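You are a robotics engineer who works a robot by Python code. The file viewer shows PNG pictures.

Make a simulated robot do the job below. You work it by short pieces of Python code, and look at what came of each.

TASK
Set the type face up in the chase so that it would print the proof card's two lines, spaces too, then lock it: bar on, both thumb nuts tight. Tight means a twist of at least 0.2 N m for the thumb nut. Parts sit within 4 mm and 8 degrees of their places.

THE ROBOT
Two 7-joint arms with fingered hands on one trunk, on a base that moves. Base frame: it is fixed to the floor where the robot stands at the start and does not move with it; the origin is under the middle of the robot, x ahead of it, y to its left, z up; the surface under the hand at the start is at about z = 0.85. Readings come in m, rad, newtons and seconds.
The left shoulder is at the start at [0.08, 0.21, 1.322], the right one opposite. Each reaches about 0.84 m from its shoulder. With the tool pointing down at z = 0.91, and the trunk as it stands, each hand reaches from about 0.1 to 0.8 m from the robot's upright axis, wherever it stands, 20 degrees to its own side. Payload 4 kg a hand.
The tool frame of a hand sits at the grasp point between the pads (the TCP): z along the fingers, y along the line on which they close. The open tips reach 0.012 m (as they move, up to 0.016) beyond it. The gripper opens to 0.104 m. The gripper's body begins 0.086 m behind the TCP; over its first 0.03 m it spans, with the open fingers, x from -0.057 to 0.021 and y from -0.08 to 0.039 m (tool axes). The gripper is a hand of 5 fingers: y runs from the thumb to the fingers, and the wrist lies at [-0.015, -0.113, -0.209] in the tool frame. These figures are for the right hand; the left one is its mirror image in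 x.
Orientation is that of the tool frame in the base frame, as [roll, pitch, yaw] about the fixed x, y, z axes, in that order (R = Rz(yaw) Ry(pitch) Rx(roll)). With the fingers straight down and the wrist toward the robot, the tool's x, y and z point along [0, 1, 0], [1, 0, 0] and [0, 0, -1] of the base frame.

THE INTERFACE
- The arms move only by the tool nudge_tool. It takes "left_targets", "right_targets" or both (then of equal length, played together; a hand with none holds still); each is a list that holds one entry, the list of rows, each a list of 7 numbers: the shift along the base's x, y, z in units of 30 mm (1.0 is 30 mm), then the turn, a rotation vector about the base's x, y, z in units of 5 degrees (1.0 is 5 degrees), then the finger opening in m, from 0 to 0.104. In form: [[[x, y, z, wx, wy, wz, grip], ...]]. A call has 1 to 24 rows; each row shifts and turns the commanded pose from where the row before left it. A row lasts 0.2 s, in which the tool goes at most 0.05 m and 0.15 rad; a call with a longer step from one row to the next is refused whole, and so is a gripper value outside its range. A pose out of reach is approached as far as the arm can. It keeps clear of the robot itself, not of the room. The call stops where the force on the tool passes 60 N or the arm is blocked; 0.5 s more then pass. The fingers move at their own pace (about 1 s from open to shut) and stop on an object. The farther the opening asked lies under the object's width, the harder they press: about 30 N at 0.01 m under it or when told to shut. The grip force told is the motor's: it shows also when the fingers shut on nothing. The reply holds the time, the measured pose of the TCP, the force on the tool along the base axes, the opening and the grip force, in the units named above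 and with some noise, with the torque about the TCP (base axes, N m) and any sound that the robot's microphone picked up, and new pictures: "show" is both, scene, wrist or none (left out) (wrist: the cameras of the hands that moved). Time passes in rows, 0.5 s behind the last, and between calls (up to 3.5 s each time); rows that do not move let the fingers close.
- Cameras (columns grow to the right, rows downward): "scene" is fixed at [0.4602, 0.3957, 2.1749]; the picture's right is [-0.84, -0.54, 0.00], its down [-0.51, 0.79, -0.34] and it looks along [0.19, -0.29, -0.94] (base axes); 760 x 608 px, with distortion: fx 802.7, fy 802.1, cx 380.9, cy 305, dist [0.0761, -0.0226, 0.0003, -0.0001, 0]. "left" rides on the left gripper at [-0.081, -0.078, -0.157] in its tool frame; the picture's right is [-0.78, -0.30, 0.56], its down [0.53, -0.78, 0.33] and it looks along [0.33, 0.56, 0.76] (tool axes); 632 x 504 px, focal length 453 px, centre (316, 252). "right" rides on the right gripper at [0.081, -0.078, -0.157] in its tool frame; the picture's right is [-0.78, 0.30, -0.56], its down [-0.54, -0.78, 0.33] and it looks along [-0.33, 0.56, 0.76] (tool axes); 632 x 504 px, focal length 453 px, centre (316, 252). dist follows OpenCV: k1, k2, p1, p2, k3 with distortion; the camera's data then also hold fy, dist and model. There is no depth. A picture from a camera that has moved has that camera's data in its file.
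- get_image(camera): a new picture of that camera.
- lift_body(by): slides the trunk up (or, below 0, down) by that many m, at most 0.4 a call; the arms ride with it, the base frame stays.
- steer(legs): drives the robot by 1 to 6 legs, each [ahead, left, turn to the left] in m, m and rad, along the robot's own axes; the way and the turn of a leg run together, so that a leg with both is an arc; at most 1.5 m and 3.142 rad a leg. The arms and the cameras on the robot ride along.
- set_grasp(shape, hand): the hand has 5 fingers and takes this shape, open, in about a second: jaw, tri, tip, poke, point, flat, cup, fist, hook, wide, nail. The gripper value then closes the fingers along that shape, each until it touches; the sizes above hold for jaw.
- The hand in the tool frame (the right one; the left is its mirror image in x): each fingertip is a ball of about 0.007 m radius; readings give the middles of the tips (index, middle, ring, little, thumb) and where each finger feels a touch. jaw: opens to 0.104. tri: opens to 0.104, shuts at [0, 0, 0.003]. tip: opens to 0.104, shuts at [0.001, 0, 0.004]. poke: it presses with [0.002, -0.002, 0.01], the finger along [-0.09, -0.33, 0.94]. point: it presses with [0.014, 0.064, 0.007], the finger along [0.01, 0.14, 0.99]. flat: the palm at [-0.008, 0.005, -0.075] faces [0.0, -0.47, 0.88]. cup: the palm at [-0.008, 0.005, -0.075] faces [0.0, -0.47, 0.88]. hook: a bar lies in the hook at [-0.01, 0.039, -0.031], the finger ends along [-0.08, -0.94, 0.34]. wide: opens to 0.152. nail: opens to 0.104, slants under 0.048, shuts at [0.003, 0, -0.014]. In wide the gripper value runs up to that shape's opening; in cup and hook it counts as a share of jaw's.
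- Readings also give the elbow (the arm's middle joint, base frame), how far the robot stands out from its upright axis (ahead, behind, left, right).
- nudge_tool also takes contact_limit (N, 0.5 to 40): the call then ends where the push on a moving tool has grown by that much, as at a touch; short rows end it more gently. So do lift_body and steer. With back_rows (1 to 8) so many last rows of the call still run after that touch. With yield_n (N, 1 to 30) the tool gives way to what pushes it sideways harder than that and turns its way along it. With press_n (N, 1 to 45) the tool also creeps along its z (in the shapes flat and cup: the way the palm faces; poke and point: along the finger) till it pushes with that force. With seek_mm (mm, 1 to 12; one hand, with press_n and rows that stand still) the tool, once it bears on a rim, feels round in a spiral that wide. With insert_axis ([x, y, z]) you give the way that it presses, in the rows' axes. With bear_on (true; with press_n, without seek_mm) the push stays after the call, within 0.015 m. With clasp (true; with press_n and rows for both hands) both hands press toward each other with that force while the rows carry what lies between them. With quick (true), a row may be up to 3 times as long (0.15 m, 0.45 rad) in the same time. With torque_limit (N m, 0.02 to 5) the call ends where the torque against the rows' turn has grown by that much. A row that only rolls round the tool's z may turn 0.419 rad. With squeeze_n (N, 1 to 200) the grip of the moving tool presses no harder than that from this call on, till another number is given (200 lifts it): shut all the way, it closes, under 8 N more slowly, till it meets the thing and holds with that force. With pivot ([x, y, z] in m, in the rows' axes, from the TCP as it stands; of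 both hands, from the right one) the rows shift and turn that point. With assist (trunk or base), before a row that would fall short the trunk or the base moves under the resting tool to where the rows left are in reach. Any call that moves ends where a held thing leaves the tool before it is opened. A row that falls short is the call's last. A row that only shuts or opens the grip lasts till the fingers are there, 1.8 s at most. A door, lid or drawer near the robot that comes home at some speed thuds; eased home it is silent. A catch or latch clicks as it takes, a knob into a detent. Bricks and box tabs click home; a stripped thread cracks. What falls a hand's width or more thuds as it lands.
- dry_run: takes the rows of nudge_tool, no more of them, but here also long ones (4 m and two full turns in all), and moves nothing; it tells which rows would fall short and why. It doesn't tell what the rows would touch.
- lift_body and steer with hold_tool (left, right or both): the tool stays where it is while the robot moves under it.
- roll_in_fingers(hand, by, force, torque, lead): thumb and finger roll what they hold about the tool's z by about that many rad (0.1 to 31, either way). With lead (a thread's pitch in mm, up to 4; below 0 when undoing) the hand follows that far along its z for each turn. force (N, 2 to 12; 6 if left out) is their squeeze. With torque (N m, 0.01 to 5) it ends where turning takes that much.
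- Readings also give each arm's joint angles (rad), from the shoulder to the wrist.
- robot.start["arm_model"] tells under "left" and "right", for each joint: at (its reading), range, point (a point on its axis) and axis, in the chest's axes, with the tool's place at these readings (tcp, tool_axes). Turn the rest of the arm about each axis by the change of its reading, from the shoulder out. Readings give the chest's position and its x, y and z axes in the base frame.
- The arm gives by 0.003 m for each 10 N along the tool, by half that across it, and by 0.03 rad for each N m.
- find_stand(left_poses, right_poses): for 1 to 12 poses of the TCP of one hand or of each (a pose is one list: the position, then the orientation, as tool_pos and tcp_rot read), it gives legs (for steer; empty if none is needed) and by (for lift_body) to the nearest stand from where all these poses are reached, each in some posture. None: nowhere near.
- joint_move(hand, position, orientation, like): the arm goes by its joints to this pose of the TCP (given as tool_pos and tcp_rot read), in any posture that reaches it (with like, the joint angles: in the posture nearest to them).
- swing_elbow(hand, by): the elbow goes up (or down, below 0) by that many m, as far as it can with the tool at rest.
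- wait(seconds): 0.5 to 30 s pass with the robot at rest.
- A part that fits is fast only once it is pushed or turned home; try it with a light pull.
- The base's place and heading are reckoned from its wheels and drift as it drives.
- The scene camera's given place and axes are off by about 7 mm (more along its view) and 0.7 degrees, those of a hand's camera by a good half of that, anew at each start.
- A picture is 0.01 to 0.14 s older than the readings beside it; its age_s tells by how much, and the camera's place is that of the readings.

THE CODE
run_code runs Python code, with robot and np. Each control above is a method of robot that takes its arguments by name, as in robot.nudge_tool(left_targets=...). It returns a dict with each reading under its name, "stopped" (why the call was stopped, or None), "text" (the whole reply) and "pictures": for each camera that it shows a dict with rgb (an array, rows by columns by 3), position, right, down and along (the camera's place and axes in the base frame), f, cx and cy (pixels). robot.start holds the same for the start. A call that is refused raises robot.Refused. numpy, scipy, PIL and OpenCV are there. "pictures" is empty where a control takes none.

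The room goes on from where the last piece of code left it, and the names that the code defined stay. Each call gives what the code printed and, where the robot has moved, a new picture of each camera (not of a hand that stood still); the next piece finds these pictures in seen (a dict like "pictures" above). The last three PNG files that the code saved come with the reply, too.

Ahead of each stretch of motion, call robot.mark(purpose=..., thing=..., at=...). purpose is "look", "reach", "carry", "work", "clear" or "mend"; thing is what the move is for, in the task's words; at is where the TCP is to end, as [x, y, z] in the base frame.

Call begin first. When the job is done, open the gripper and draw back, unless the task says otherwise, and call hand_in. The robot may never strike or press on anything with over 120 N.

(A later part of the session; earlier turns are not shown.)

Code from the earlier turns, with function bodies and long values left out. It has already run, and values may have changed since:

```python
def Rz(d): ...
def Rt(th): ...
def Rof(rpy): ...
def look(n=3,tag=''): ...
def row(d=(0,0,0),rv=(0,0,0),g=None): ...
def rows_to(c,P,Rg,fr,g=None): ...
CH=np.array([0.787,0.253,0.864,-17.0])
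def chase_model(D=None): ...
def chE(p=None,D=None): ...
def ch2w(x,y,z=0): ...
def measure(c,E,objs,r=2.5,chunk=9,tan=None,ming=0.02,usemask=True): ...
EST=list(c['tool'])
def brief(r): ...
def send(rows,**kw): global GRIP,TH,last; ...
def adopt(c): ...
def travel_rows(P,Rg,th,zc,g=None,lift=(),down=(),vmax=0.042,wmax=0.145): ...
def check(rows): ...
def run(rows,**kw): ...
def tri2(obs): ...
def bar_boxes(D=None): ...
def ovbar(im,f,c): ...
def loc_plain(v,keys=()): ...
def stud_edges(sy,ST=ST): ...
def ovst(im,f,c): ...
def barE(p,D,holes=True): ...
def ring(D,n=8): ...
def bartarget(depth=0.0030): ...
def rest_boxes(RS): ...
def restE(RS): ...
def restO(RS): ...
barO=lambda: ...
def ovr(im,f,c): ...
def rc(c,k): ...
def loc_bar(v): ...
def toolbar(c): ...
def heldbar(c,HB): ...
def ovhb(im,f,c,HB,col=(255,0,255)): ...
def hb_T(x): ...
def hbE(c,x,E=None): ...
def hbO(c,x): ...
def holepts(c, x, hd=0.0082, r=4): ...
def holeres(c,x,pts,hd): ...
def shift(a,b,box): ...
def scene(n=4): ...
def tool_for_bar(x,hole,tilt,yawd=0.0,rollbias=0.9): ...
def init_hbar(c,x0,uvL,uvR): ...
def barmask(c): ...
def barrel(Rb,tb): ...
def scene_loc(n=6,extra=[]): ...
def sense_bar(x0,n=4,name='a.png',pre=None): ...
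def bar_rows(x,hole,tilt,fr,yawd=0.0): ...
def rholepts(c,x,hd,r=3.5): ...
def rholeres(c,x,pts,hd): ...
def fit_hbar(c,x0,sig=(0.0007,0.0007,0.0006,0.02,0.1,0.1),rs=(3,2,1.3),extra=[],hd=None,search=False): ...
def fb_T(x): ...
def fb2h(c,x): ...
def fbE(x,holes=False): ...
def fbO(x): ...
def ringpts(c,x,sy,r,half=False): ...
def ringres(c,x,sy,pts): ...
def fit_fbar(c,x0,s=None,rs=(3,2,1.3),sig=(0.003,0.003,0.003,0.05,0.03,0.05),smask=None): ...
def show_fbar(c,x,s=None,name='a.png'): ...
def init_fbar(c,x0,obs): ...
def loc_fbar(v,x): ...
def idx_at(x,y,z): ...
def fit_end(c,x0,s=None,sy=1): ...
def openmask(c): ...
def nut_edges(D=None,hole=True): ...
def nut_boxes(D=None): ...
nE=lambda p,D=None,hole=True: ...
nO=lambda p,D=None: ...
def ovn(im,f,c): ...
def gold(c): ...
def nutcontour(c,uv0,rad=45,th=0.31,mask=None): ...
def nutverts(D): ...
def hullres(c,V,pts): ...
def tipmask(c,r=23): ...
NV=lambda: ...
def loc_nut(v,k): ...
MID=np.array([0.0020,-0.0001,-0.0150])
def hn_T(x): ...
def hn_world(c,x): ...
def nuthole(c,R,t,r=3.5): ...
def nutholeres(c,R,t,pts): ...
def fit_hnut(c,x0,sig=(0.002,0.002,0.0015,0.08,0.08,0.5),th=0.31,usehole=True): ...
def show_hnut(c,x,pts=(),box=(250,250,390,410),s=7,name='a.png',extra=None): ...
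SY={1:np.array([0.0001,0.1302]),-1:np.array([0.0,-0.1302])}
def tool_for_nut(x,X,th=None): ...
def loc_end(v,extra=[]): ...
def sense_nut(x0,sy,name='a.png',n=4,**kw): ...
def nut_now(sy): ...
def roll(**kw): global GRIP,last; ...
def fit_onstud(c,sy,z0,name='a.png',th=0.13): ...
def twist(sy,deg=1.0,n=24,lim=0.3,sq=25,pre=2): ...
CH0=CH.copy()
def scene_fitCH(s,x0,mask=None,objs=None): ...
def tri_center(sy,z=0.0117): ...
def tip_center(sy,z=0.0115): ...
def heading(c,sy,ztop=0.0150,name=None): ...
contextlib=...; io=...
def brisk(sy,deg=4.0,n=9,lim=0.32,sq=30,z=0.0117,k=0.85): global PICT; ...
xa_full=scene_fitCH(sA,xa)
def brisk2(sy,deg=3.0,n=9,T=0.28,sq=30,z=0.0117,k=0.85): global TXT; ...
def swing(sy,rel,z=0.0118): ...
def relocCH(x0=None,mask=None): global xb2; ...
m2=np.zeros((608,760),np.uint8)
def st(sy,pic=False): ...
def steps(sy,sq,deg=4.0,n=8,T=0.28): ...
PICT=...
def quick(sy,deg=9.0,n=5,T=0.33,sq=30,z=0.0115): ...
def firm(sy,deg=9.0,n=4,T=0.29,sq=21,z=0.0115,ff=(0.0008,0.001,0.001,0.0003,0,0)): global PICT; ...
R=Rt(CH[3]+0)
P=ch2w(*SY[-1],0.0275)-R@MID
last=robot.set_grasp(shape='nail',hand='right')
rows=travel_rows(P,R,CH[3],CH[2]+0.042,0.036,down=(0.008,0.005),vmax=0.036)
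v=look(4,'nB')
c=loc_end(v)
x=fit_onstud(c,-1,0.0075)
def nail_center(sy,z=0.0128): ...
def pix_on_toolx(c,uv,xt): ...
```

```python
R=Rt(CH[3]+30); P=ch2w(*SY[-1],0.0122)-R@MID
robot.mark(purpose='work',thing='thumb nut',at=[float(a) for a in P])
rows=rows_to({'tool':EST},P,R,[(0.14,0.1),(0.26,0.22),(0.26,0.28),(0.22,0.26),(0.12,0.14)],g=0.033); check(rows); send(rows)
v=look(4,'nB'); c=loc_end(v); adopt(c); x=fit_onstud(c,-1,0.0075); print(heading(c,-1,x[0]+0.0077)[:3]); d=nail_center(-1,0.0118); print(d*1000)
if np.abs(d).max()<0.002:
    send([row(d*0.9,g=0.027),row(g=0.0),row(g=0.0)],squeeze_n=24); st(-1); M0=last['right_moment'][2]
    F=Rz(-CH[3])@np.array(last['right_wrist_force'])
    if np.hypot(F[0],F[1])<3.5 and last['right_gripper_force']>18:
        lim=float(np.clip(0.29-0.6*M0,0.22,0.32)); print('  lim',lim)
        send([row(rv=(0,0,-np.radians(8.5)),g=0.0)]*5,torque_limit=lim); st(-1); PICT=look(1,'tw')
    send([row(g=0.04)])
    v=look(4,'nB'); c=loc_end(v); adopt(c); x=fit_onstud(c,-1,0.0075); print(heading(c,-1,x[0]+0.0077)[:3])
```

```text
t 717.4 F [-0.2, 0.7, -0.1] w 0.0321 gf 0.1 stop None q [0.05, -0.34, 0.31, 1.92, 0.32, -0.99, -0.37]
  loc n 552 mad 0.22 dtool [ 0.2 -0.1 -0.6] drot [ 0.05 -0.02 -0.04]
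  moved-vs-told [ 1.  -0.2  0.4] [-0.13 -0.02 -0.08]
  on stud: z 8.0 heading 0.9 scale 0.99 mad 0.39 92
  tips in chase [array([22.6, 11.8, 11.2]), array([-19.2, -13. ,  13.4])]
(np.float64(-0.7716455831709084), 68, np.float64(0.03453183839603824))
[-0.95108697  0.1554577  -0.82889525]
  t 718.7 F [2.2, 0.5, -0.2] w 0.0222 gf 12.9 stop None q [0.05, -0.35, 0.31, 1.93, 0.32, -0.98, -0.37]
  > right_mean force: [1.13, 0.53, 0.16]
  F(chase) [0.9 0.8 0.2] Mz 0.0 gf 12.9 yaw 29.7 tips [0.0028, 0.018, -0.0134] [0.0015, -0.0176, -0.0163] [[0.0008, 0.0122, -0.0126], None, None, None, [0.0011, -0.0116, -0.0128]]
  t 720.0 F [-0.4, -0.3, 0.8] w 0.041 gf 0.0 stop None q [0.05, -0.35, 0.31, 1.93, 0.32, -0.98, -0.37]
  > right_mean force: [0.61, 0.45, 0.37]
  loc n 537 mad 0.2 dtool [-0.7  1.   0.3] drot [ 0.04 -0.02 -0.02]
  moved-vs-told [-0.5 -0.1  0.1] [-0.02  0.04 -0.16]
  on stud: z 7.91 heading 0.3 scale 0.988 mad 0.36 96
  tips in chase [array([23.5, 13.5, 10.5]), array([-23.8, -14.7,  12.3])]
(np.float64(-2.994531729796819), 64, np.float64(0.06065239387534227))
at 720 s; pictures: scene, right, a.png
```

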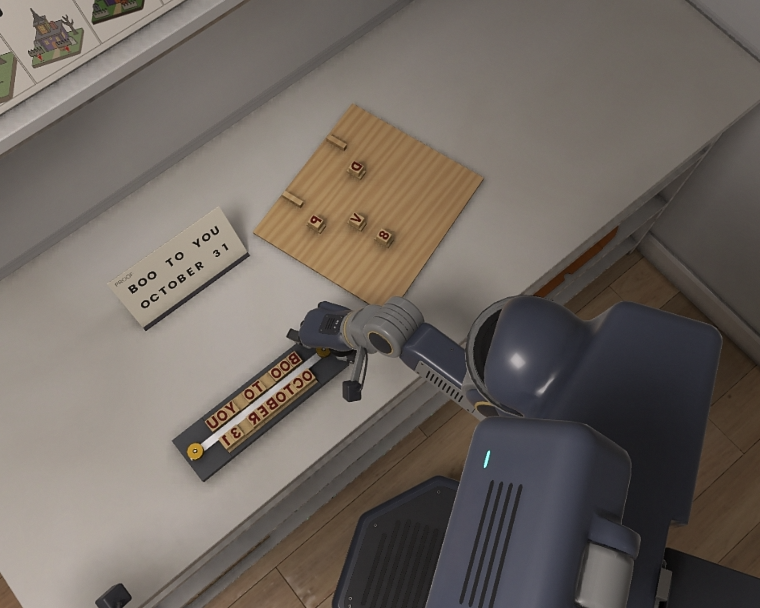

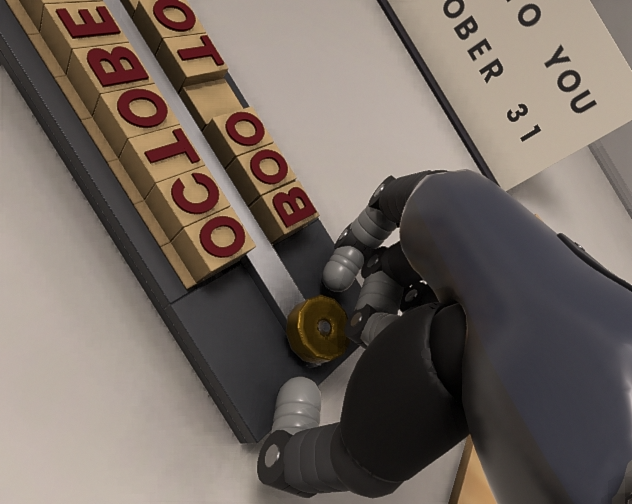

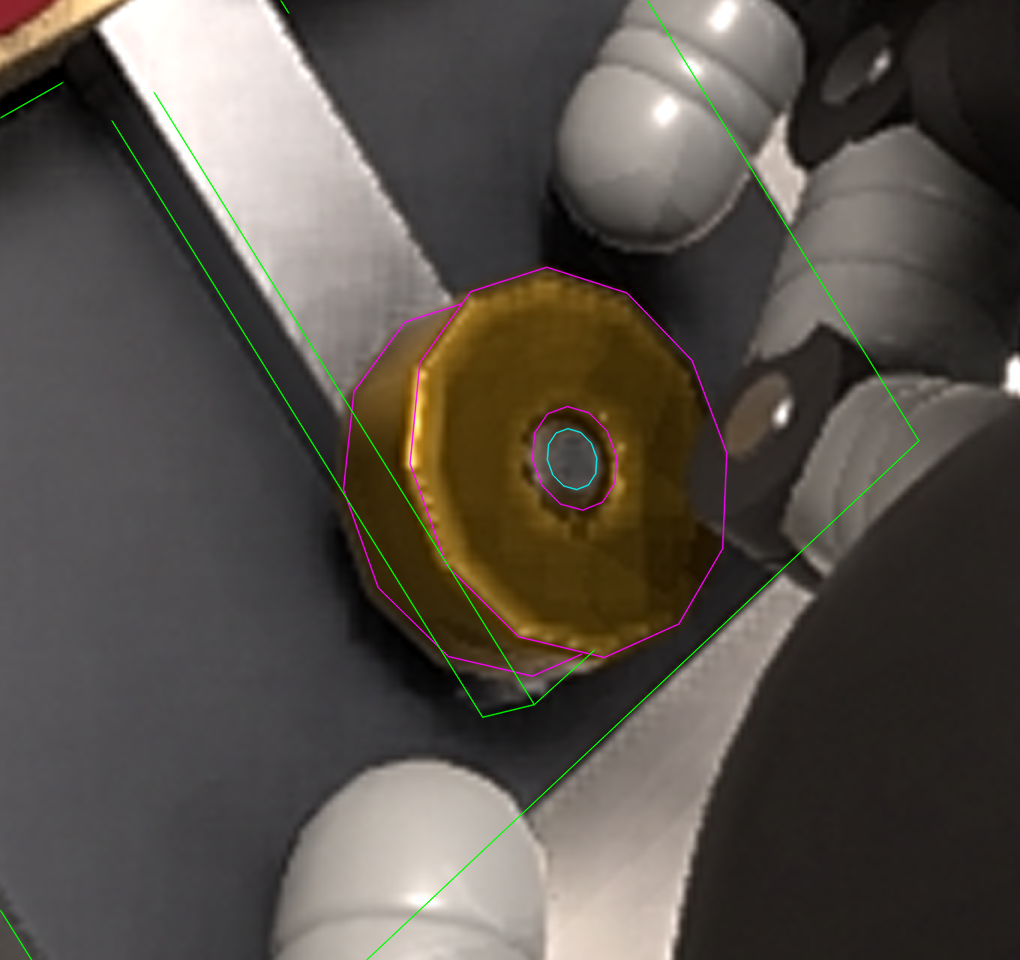

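```python
d=nail_center(-1,0.0120); print(d*1000)
send([row(d*0.8,g=0.027),row(g=0.0),row(g=0.0)],squeeze_n=26); st(-1)
for i in range(4):
    F=Rz(-CH[3])@np.array(last['right_wrist_force'])
    if last['right_gripper_force']>21 or np.hypot(F[0],F[1])>3.5: break
    send([row(g=0.0)]); st(-1)
M0=last['right_moment'][2]; F=Rz(-CH[3])@np.array(last['right_wrist_force'])
if np.hypot(F[0],F[1])<5:
    lim=float(np.clip(0.29-0.6*M0,0.22,0.32)); print('  lim',lim)
    send([row(rv=(0,0,-np.radians(8.5)),g=0.0)]*5,torque_limit=lim); st(-1); PICT=look(1,'tw')
send([row(g=0.04)])
v=look(4,'nB'); c=loc_end(v); adopt(c); x=fit_onstud(c,-1,0.0075); print(heading(c,-1,x[0]+0.0077)[:3])
```

```text
[0.42572154 0.11177633 0.0192104 ]
  t 722.3 F [0.1, 2.8, 0.4] w 0.0197 gf 23.1 stop None q [0.05, -0.35, 0.3, 1.93, 0.32, -0.98, -0.37]
  > right_mean force: [0.34, 2.15, -0.13]
  F(chase) [-0.3  2.2 -0.1] Mz -0.01 gf 23.1 yaw 29.8 tips [0.0028, 0.0167, -0.0141] [0.0029, -0.0163, -0.0158] [[0.0012, 0.0128, -0.0143], None, None, None, [0.0006, -0.0115, -0.0139]]
  lim 0.296
  t 724.3 F [0.5, 3.9, 0.0] w 0.0096 gf 26.3 stop stopped in row 5 (right hand): the torque grew by the amount asked; the commanded pose is now the measured one q [0.22, -0.33, -0.13, 1.93, -0.44, -1.08, 0.71]
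  > stopped in row 5 (right hand): the torque grew by the amount asked; the commanded pose is now the measured one
  (estimate reset) [0.2 4.4 0.8]
  F(chase) [-0.7  3.9  0. ] Mz 0.22 gf 26.3 yaw -8.8 tips [0.0029, 0.0123, -0.0136] [0.0022, -0.0122, -0.0153] [[-0.0013, 0.0085, -0.0111], None, None, None, [0.0043, -0.0087, -0.0098]]
  t 726.4 F [-0.2, -0.8, 0.2] w 0.0409 gf 0.1 stop None q [0.22, -0.33, -0.13, 1.93, -0.45, -1.09, 0.72]
  > right_mean force: [0.4, 0.99, 0.1]
  loc n 515 mad 0.17 dtool [ 0.9 -0.4  0.7] drot [-0.03  0.04  0.13]
  moved-vs-told [ 1.   0.6 -1. ] [ 0.12 -0.04 -0.34]
  on stud: z 12.49 heading 24.3 scale 0.925 mad 1.26 76
  tips in chase [array([27.5,  0.4,  9.7]), array([-26.8,   8.6,  12.5])]
(np.float64(13.992178953540652), 18, np.float64(0.011782727639849888))
at 726 s; pictures: scene, right, a.png
```

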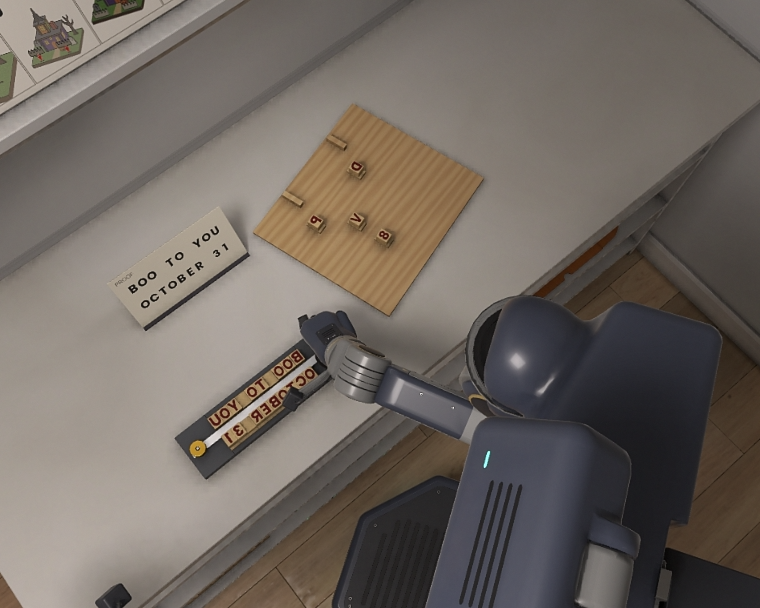

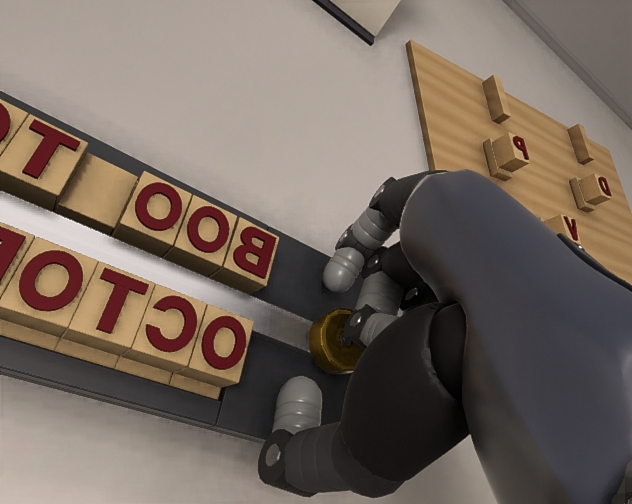

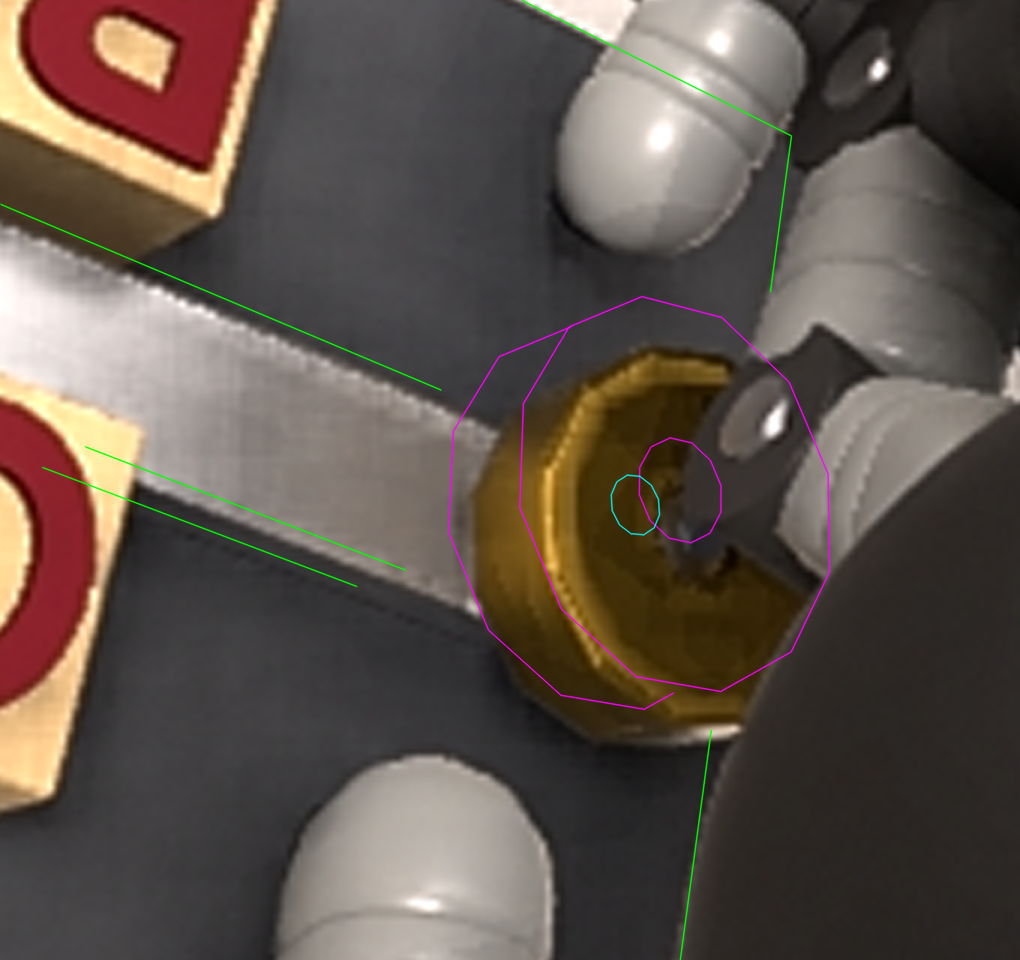

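```python
robot.mark(purpose='clear',thing='thumb nut',at=[float(a) for a in np.array(last['right_tool_pos'])+[-0.004,-0.007,0.03]])
send([row((0,0,0.006)),row((-0.001,-0.002,0.012)),row((-0.003,-0.005,0.012))])
s2,cands=relocCH(mask=m2)
def bestc(s,cands):
    sc=[]
    for q in cands:
        E=chE(np.array([CH0[0]+q[0],CH0[1]+q[1],CH0[2],CH0[3]+q[2]])); d=dict(s); d['hm']=m2
        ends=[i for i,e in enumerate(chase_model()[0]) if e[:,1].min()>0.14]
        M=measure(d,E[ends],[],1.0,ming=0.15); sc.append(sum(a[4] for a in M))
    print(np.round(sc,1)); return cands[int(np.argmax(sc))]
CH4=CH.copy(); xb2=bestc(s2,cands); dx5=xb2-xa_full; CH[:]=CH0+[dx5[0],dx5[1],0,dx5[2]]; print(dx5*[1000,1000,1])
v=look(6,'nB'); c=loc_end(v); adopt(c); x=fit_onstud(c,-1,0.0075); print(heading(c,-1,x[0]+0.0077)[:3])
```

```text
t 727.3 F [0.9, 0.9, -0.3] w 0.0409 gf 0.0 stop None q [0.22, -0.34, -0.12, 2.03, -0.41, -1.17, 0.65]
    [-10.35 -24.94   0.11]
    [-5.15 -8.32  0.11]
    [-11.25 -27.81   0.11]
    [-5.14 -8.32  0.11]
    [-5.14 -8.32  0.11]
[ 0.  10.5  0.  10.5 10.5]
[-5.14565557 -8.32225509  0.11046696]
  loc n 538 mad 0.15 dtool [-1.   1.  -0.2] drot [ 0.05  0.05 -0.08]
  moved-vs-told [-1.2  0.2  0.5] [ 0.02 -0.03 -0.13]
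  on stud: z 7.66 heading 1.1 scale 0.986 mad 0.23 96
  tips in chase [array([24.9, -2. , 40.2]), array([-29.4,   6.1,  42.9])]
(np.float64(0.8961711920589917), 106, np.float64(0.06116579518846077))
at 727 s; pictures: scene, right, a.png
```

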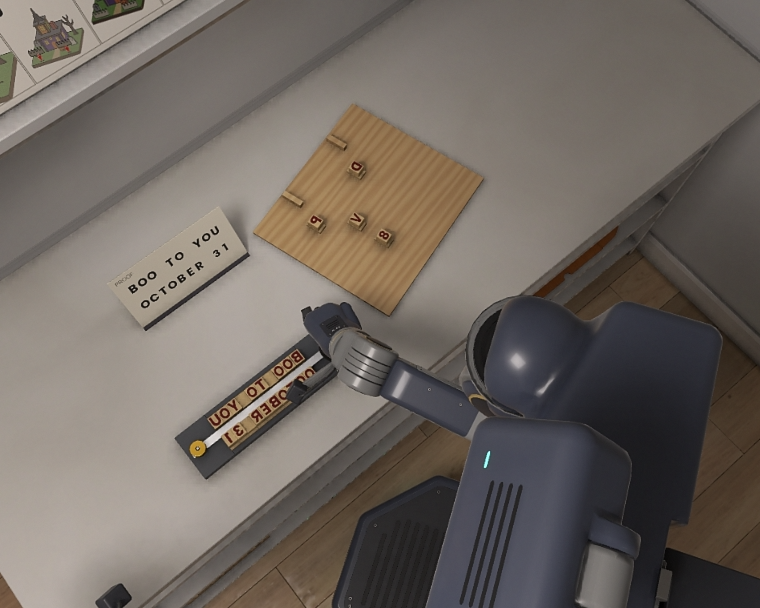

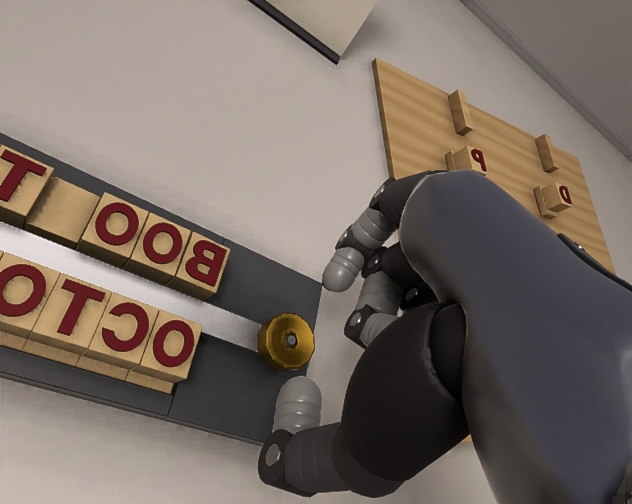

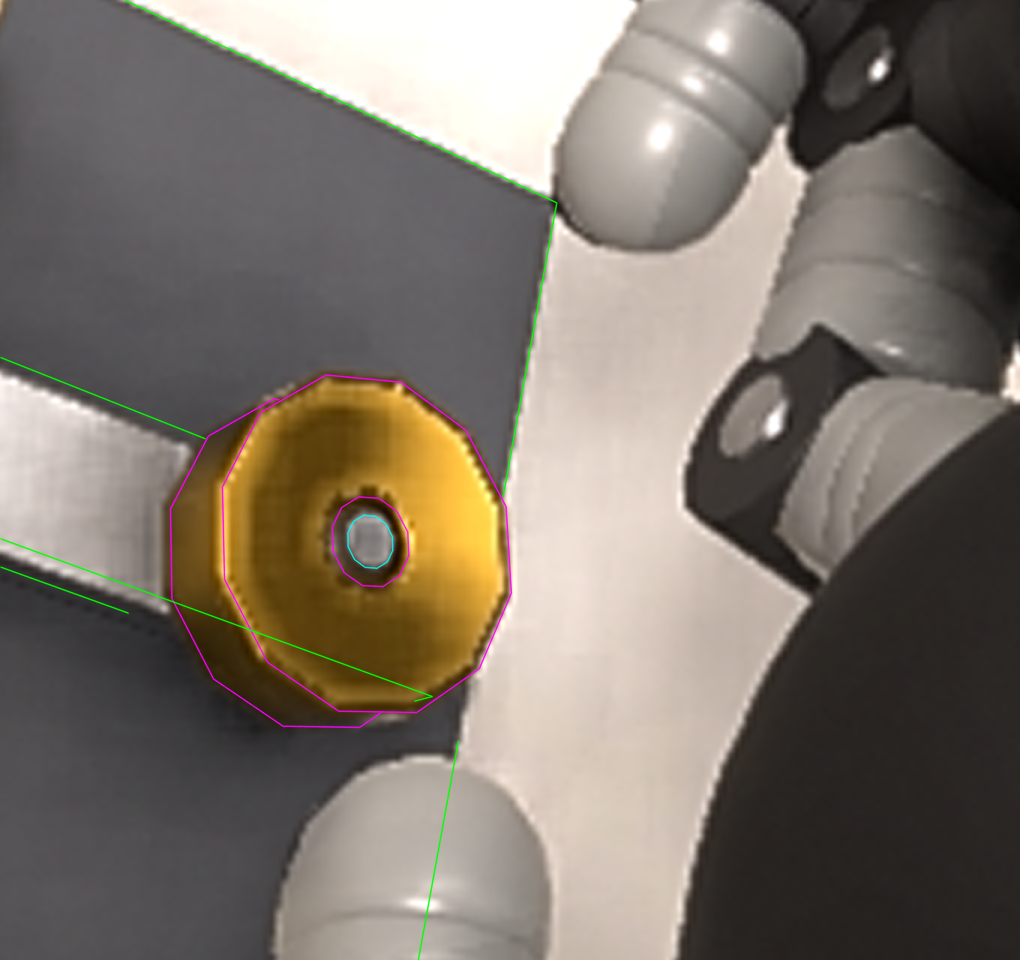

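```python
R=Rt(CH[3]+30.5); P=ch2w(*SY[-1],0.0118)-R@np.array([0.0003,0,0.0033])
robot.mark(purpose='work',thing='thumb nut',at=[float(a) for a in P])
last=robot.set_grasp(shape='tip',hand='right'); GRIP=0.104; brief(last)
rows=rows_to({'tool':EST},P,R,[(0.1,0),(0.2,0),(0.2,0.1),(0.2,0.25),(0.18,0.3),(0.12,0.35)],g=0.036)
for r,g in zip(rows,(0.05,0.04,0.037,0.035,0.034,0.034)): r[6]=g
check(rows); send(rows,squeeze_n=30)
v=look(4,'nB'); c=loc_end(v); adopt(c); x=fit_onstud(c,-1,0.0075); print(heading(c,-1,x[0]+0.0077)[:3]); print(tip_center(-1,0.0113)*1000,last['right_fingertips'][0],last['right_fingertips'][4])
```

```text
t 728.2 F [1.0, 0.3, 0.2] w 0.1004 gf 0.0 stop None q [0.22, -0.34, -0.12, 2.03, -0.42, -1.17, 0.65]
  t 729.9 F [-0.1, -0.9, 0.8] w 0.0319 gf 0.0 stop None q [0.11, -0.33, 0.3, 1.98, 0.34, -1.06, -0.41]
  loc n 586 mad 0.21 dtool [0.5 0.  1.1] drot [0.01 0.   0.06]
  moved-vs-told [ 1.5  0.1 -0.2] [ 0.13 -0.02  0.29]
  on stud: z 7.77 heading 0.8 scale 0.986 mad 0.25 71
  tips in chase [array([18.3, 11.3, 12.1]), array([-17.3, -10.7,  12.5])]
(np.float64(-0.29130356505905297), 72, np.float64(0.02712216056699379))
[-1.43547137 -0.43918623 -1.00261284] [0.0009, 0.02, 0.0028] [0.0002, -0.0218, 0.0024]
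at 730 s; pictures: scene, right, a.png
```

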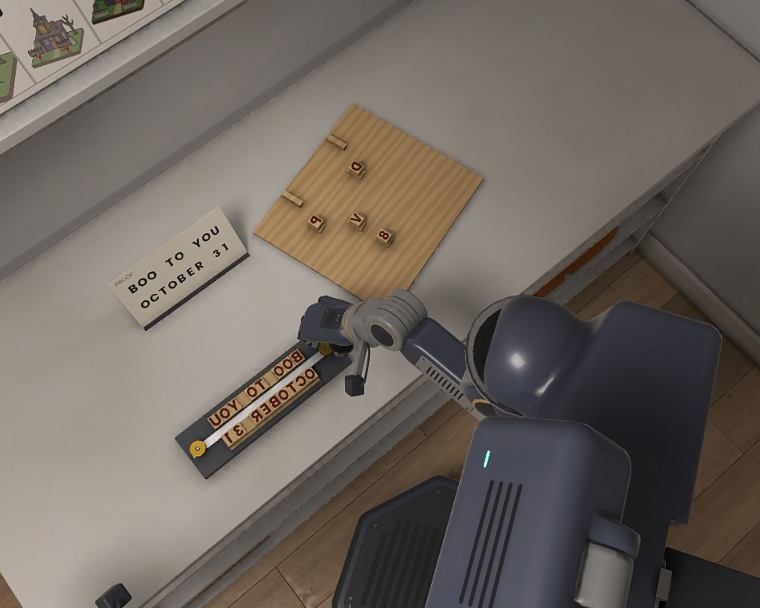

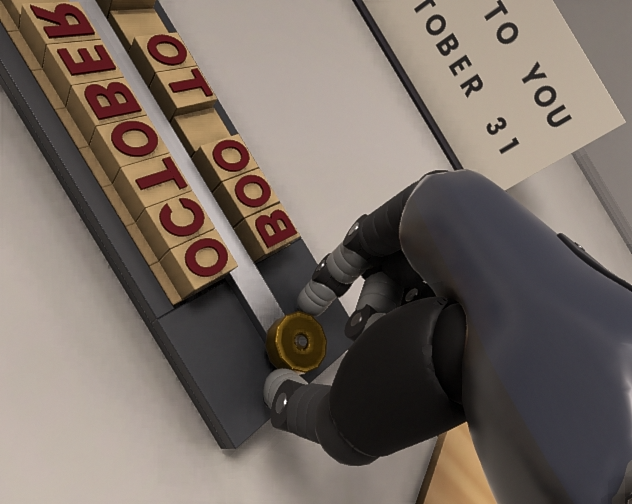

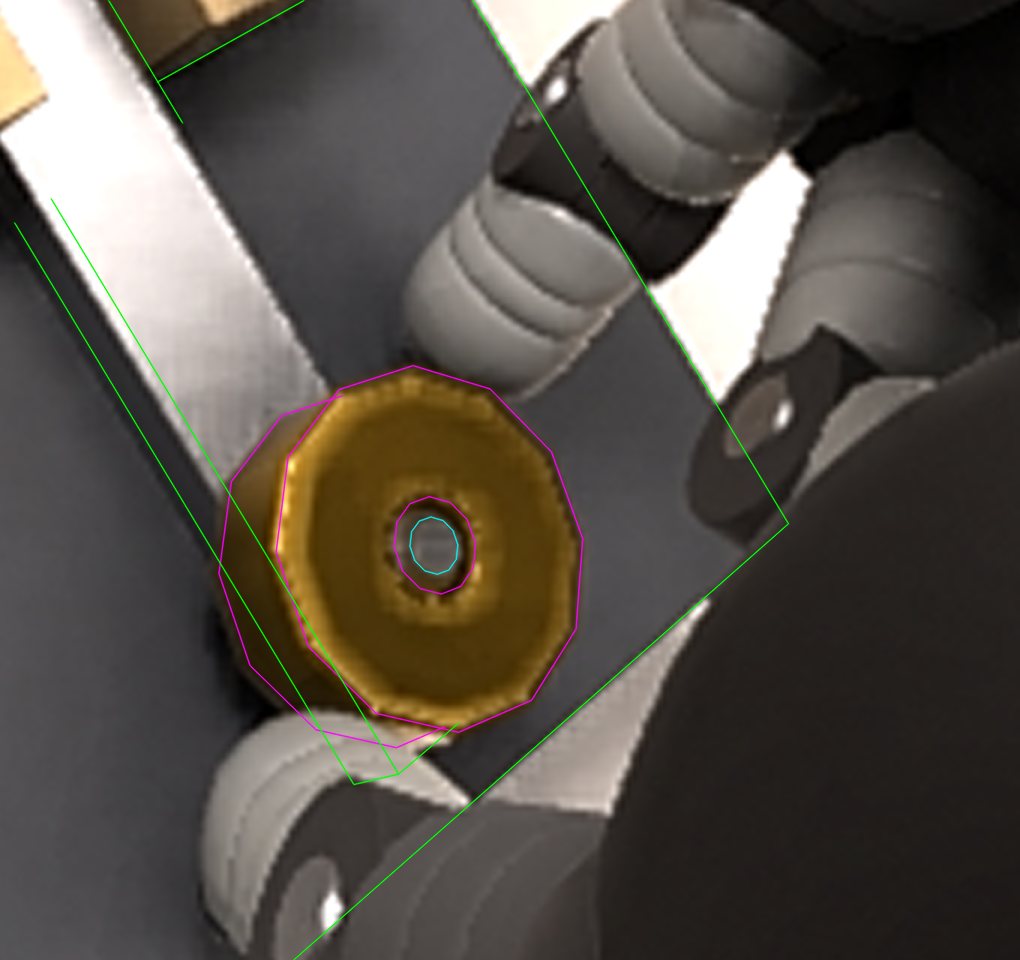

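```python
d=tip_center(-1,0.0114)
send([row(d*0.9,g=0.027),row(g=0.0)],squeeze_n=30); st(-1)
def mx(): t=last['right_fingertips']; return (t[0][0]+t[4][0])/2
def flat(): return float(np.array(last['right_wrist_force'])@Rof(last['right_tcp_rot'])[:,0])
m0=mx(); applied=0.; REC=[]
if abs(flat())<3.5:
    for i in range(6):
        want=max(0,-(mx()-m0))*0.75+(0.0005 if i<4 else 0); sh=float(np.clip(want-applied,0,0.0015)) if flat()>-1.5 else 0.; applied+=sh
        with contextlib.redirect_stdout(io.StringIO()): send([row(EST[1][:,0]*[1,1,0]*sh,(0,0,-np.radians(9)),g=0.0)])
        st(-1); print('     shift',round(sh*1000,1),'Flat',round(flat(),1)); REC.append(look(1,'tw'))
        if last['right_moment'][2]>=0.28 or abs(flat())>6.5 or last['stopped']: break
send([row(g=0.038)])
v=look(4,'nB'); c=loc_end(v); adopt(c); x=fit_onstud(c,-1,0.0075); print(heading(c,-1,x[0]+0.0077)[:3])
```

```text
t 731.2 F [0.2, 2.5, 0.0] w 0.022 gf 30.1 stop None q [0.11, -0.34, 0.29, 1.98, 0.34, -1.05, -0.41]
  F(chase) [-0.6  2.4  0. ] Mz -0.01 gf 30.1 yaw 30.8 tips [0.0015, 0.0159, 0.0028] [0.0007, -0.0164, 0.0024] [[0.001, 0.0128, 0.0023], None, None, None, [0.0005, -0.0106, 0.0021]]
  F(chase) [-2.1  8.7  0.1] Mz 0.11 gf 29.8 yaw 22.3 tips [0.0001, 0.0148, 0.0031] [0.0019, -0.0143, 0.0026] [[-0.001, 0.0121, 0.0031], None, None, None, [-0.001, -0.0095, 0.0027]]
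     shift 0.5 Flat 8.8
  t 733.8 F [-0.4, -0.2, 0.4] w 0.0398 gf 0.1 stop None q [0.14, -0.37, 0.2, 2.0, 0.18, -1.0, -0.18]
  > right_mean force: [-0.19, 2.25, -0.12]
  loc n 585 mad 0.19 dtool [-1.  -0.6  0.4] drot [0.02 0.02 0.01]
  moved-vs-told [-1.1  3.6 -0.6] [ 0.28 -0.03  0.6 ]
  on stud: z 7.85 heading 0.5 scale 0.984 mad 0.17 96
  tips in chase [array([23.1, 13.4, 10.3]), array([-26.7,  -7.1,  10.7])]
(np.float64(-1.0776939904545983), 99, np.float64(0.04004772568408832))
at 734 s; pictures: scene, right, a.png
```

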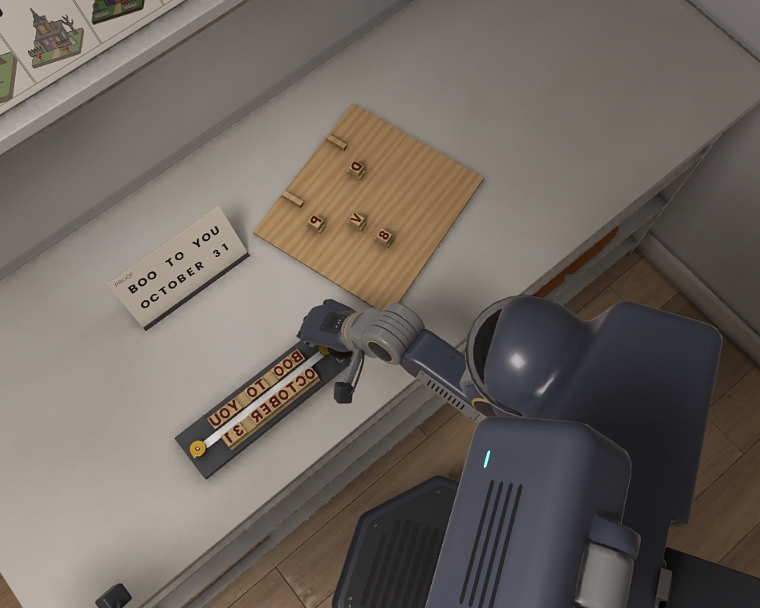

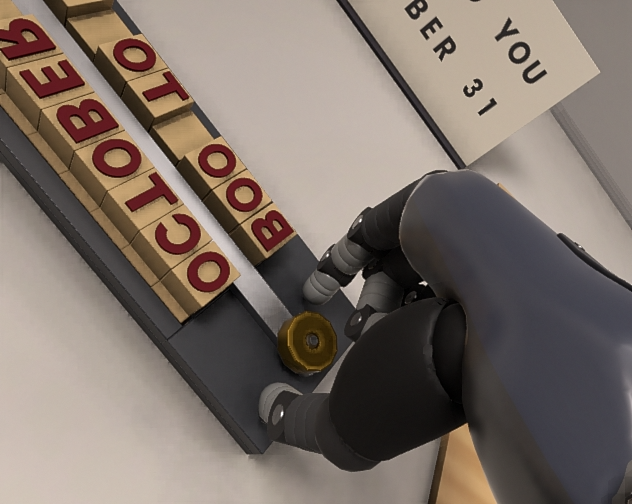

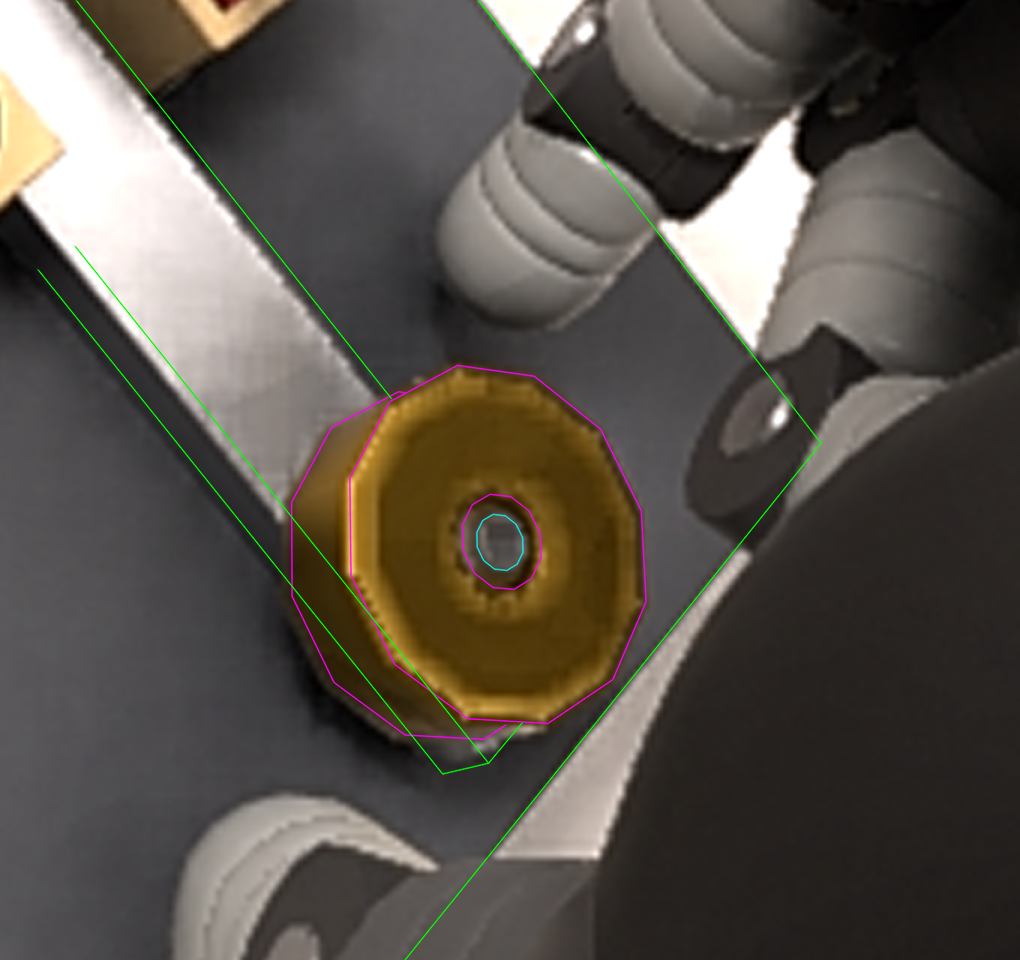

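```python
c=swing(-1,0.5,z=0.0113)
d=tip_center(-1,0.0112)-EST[1][:,0]*[1,1,0]*0.0004
send([row(d*0.6,g=0.030),row(d*0.4,g=0.027),row(g=0.012),row(g=0.012)],squeeze_n=10); st(-1)
v=look(3,'nB'); c=loc_end(v); x=fit_onstud(c,-1,0.0075); adopt(c)
```

```text
t 735.1 F [0.1, -0.3, -0.1] w 0.0392 gf 0.0 stop None q [0.23, -0.36, -0.03, 2.01, -0.26, -1.05, 0.42]
  loc n 538 mad 0.14 dtool [-0.4  0.1 -0.1] drot [ 0.02  0.04 -0.03]
  moved-vs-told [ 0.7 -3.7 -0.2] [-0.25  0.16 -0.66]
  on stud: z 7.52 heading 29.1 scale 0.984 mad 0.23 96
  tips in chase [array([28.9, -3.7, 11.2]), array([-25. ,  -3.6,  11.8])]
  heading (np.float64(0.690976559746268), 105, np.float64(0.05047529956201302)) [-0.77061396  3.41756465  0.20632081]
  t 737.1 F [0.3, 1.2, -0.2] w 0.0224 gf 9.7 stop None q [0.22, -0.36, -0.04, 2.01, -0.27, -1.05, 0.43]
  > right_mean force: [0.5, 0.17, -0.01]
  F(chase) [ 0.4  0.3 -0. ] Mz 0.02 gf 9.7 yaw -0.2 tips [0.0001, 0.0173, 0.0042] [-0.0007, -0.017, 0.0028] [[0.0004, 0.0129, 0.0041], None, None, None, [0.0009, -0.0107, 0.0018]]
  loc n 544 mad 0.15 dtool [0.8 0.1 0.3] drot [0.01 0.04 0.04]
  on stud: z 7.49 heading 29.1 scale 0.983 mad 0.15 57
  tips in chase [array([17.8, -0.9, 10.2]), array([-16.5,  -1.6,  11.6])]
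  moved-vs-told [ 0.5 -0.1  0.2] [-0.1   0.06 -0.03]
at 737 s; pictures: scene, right, a.png
```

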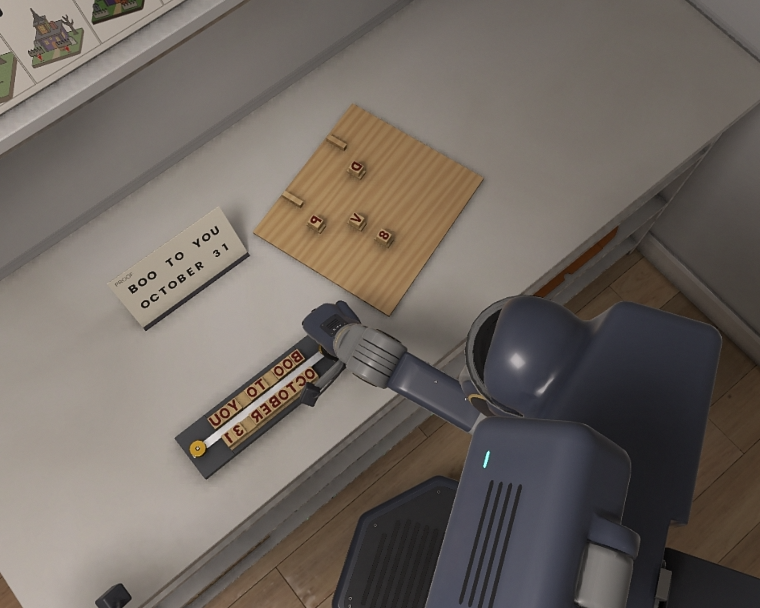

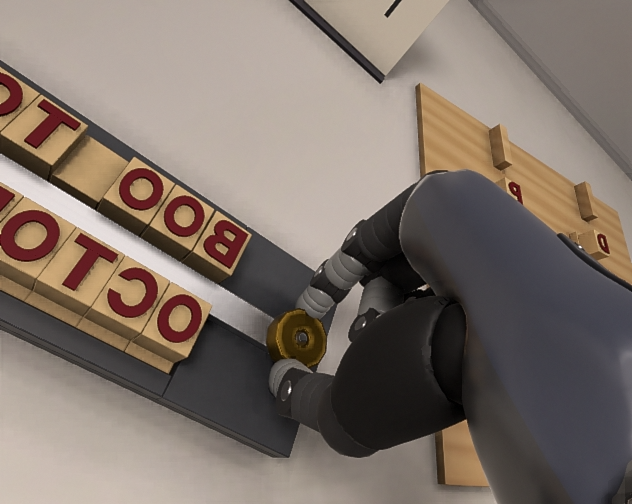

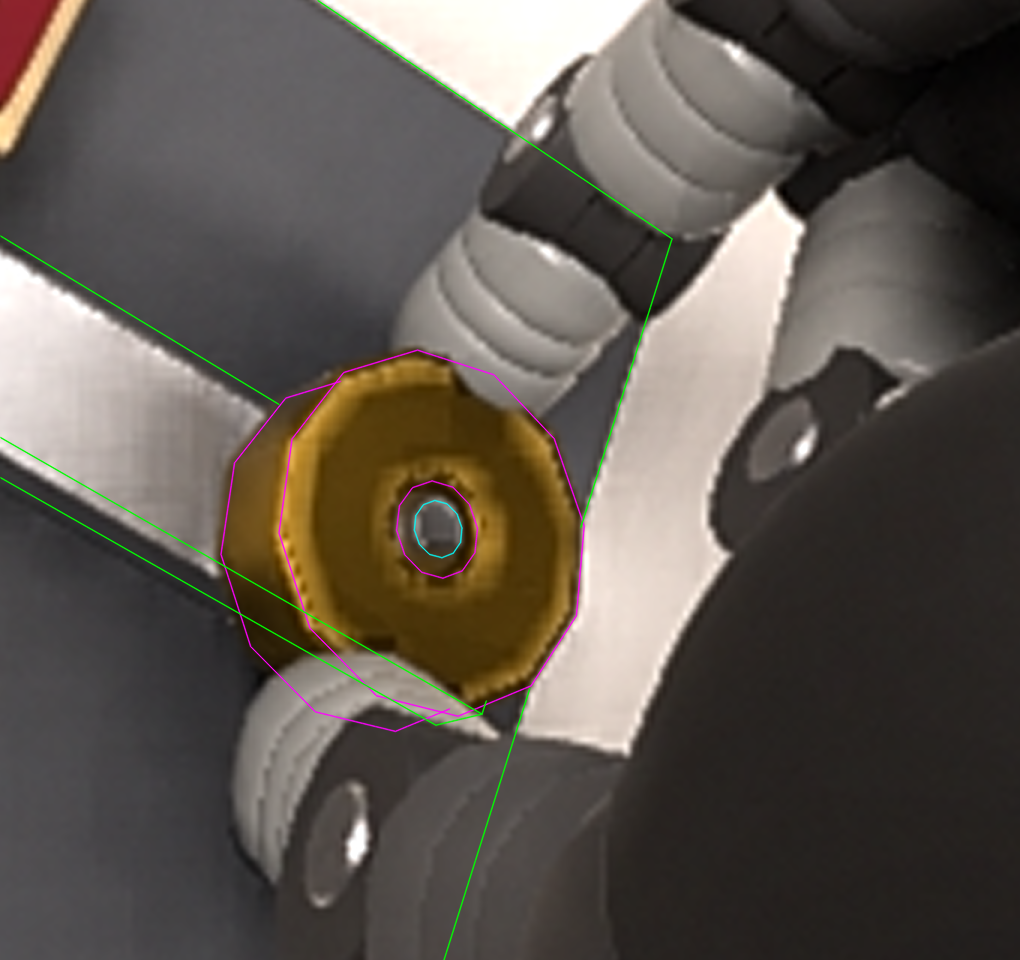

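```python
send([row(g=0.0),row(g=0.0)],squeeze_n=22); st(-1)
for i in range(5):
    if last['right_gripper_force']>19 or abs(flat())>3: break
    send([row(g=0.0)]); st(-1)
M0=last['right_moment'][2]
if abs(flat())<4:
    lim=float(np.clip(0.30-0.6*M0,0.22,0.32)); print('  lim',lim)
    send([row(rv=(0,0,-np.radians(10.7)),g=0.0)]*3,torque_limit=lim); st(-1); PICT=look(1,'tw')
send([row(g=0.04)])
v=look(4,'nB'); c=loc_end(v); adopt(c); x=fit_onstud(c,-1,0.0075); print(heading(c,-1,x[0]+0.0077)[:3])
cc=loc_end(PICT); fit_onstud(cc,-1,0.0075,name='b.png')
```

```text
t 737.9 F [0.7, 0.0, -0.2] w 0.0181 gf 22.4 stop None q [0.22, -0.36, -0.04, 2.01, -0.27, -1.05, 0.43]
  > right_mean force: [0.5, 0.2, 0.05]
  F(chase) [0.4 0.3 0. ] Mz 0.08 gf 22.4 yaw -0.2 tips [0.0001, 0.0173, 0.0042] [-0.002, -0.0158, 0.0036] [[0.0, 0.0131, 0.0039], None, None, None, [0.0004, -0.0109, 0.002]]
  lim 0.252
  t 739.0 F [-1.9, -3.3, 0.3] w 0.018 gf 22.3 stop None q [0.28, -0.23, -0.3, 1.91, -0.66, -1.42, 1.14]
  F(chase) [-0.8 -3.7  0.3] Mz 0.09 gf 22.3 yaw -32.6 tips [0.0034, 0.0159, 0.0044] [-0.004, -0.0138, 0.0017] [[0.0032, 0.0117, 0.0044], None, None, None, [-0.0012, -0.0107, 0.0021]]
  t 740.5 F [1.3, -0.8, -0.4] w 0.0393 gf 0.1 stop None q [0.28, -0.22, -0.3, 1.91, -0.65, -1.42, 1.14]
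  > right_mean force: [-1.46, -0.95, 0.09]
  loc n 583 mad 0.22 dtool [-1.  -0.7 -0.4] drot [ 0.01  0.02 -0.01]
  moved-vs-told [-0.9 -0.8  0. ] [-0.14 -0.06 -0.03]
  on stud: z 7.03 heading 29.0 scale 0.978 mad 0.3 96
  tips in chase [array([ 22.1, -15.8,  10.3]), array([-24.8,  13.9,  11. ])]
(np.float64(-0.16187162856926918), 91, np.float64(0.059496065565141976))
  loc n 466 mad 0.22 dtool [ 1.1 -0.7 -0.5] drot [0.01 0.02 0.03]
  on stud: z 6.93 heading 28.9 scale 0.976 mad 0.19 56
  tips in chase [array([ 13.6, -10.7,   9.8]), array([-15.4,  -0.9,  12.3])]
at 740 s; pictures: scene, right, a.png, b.png
```

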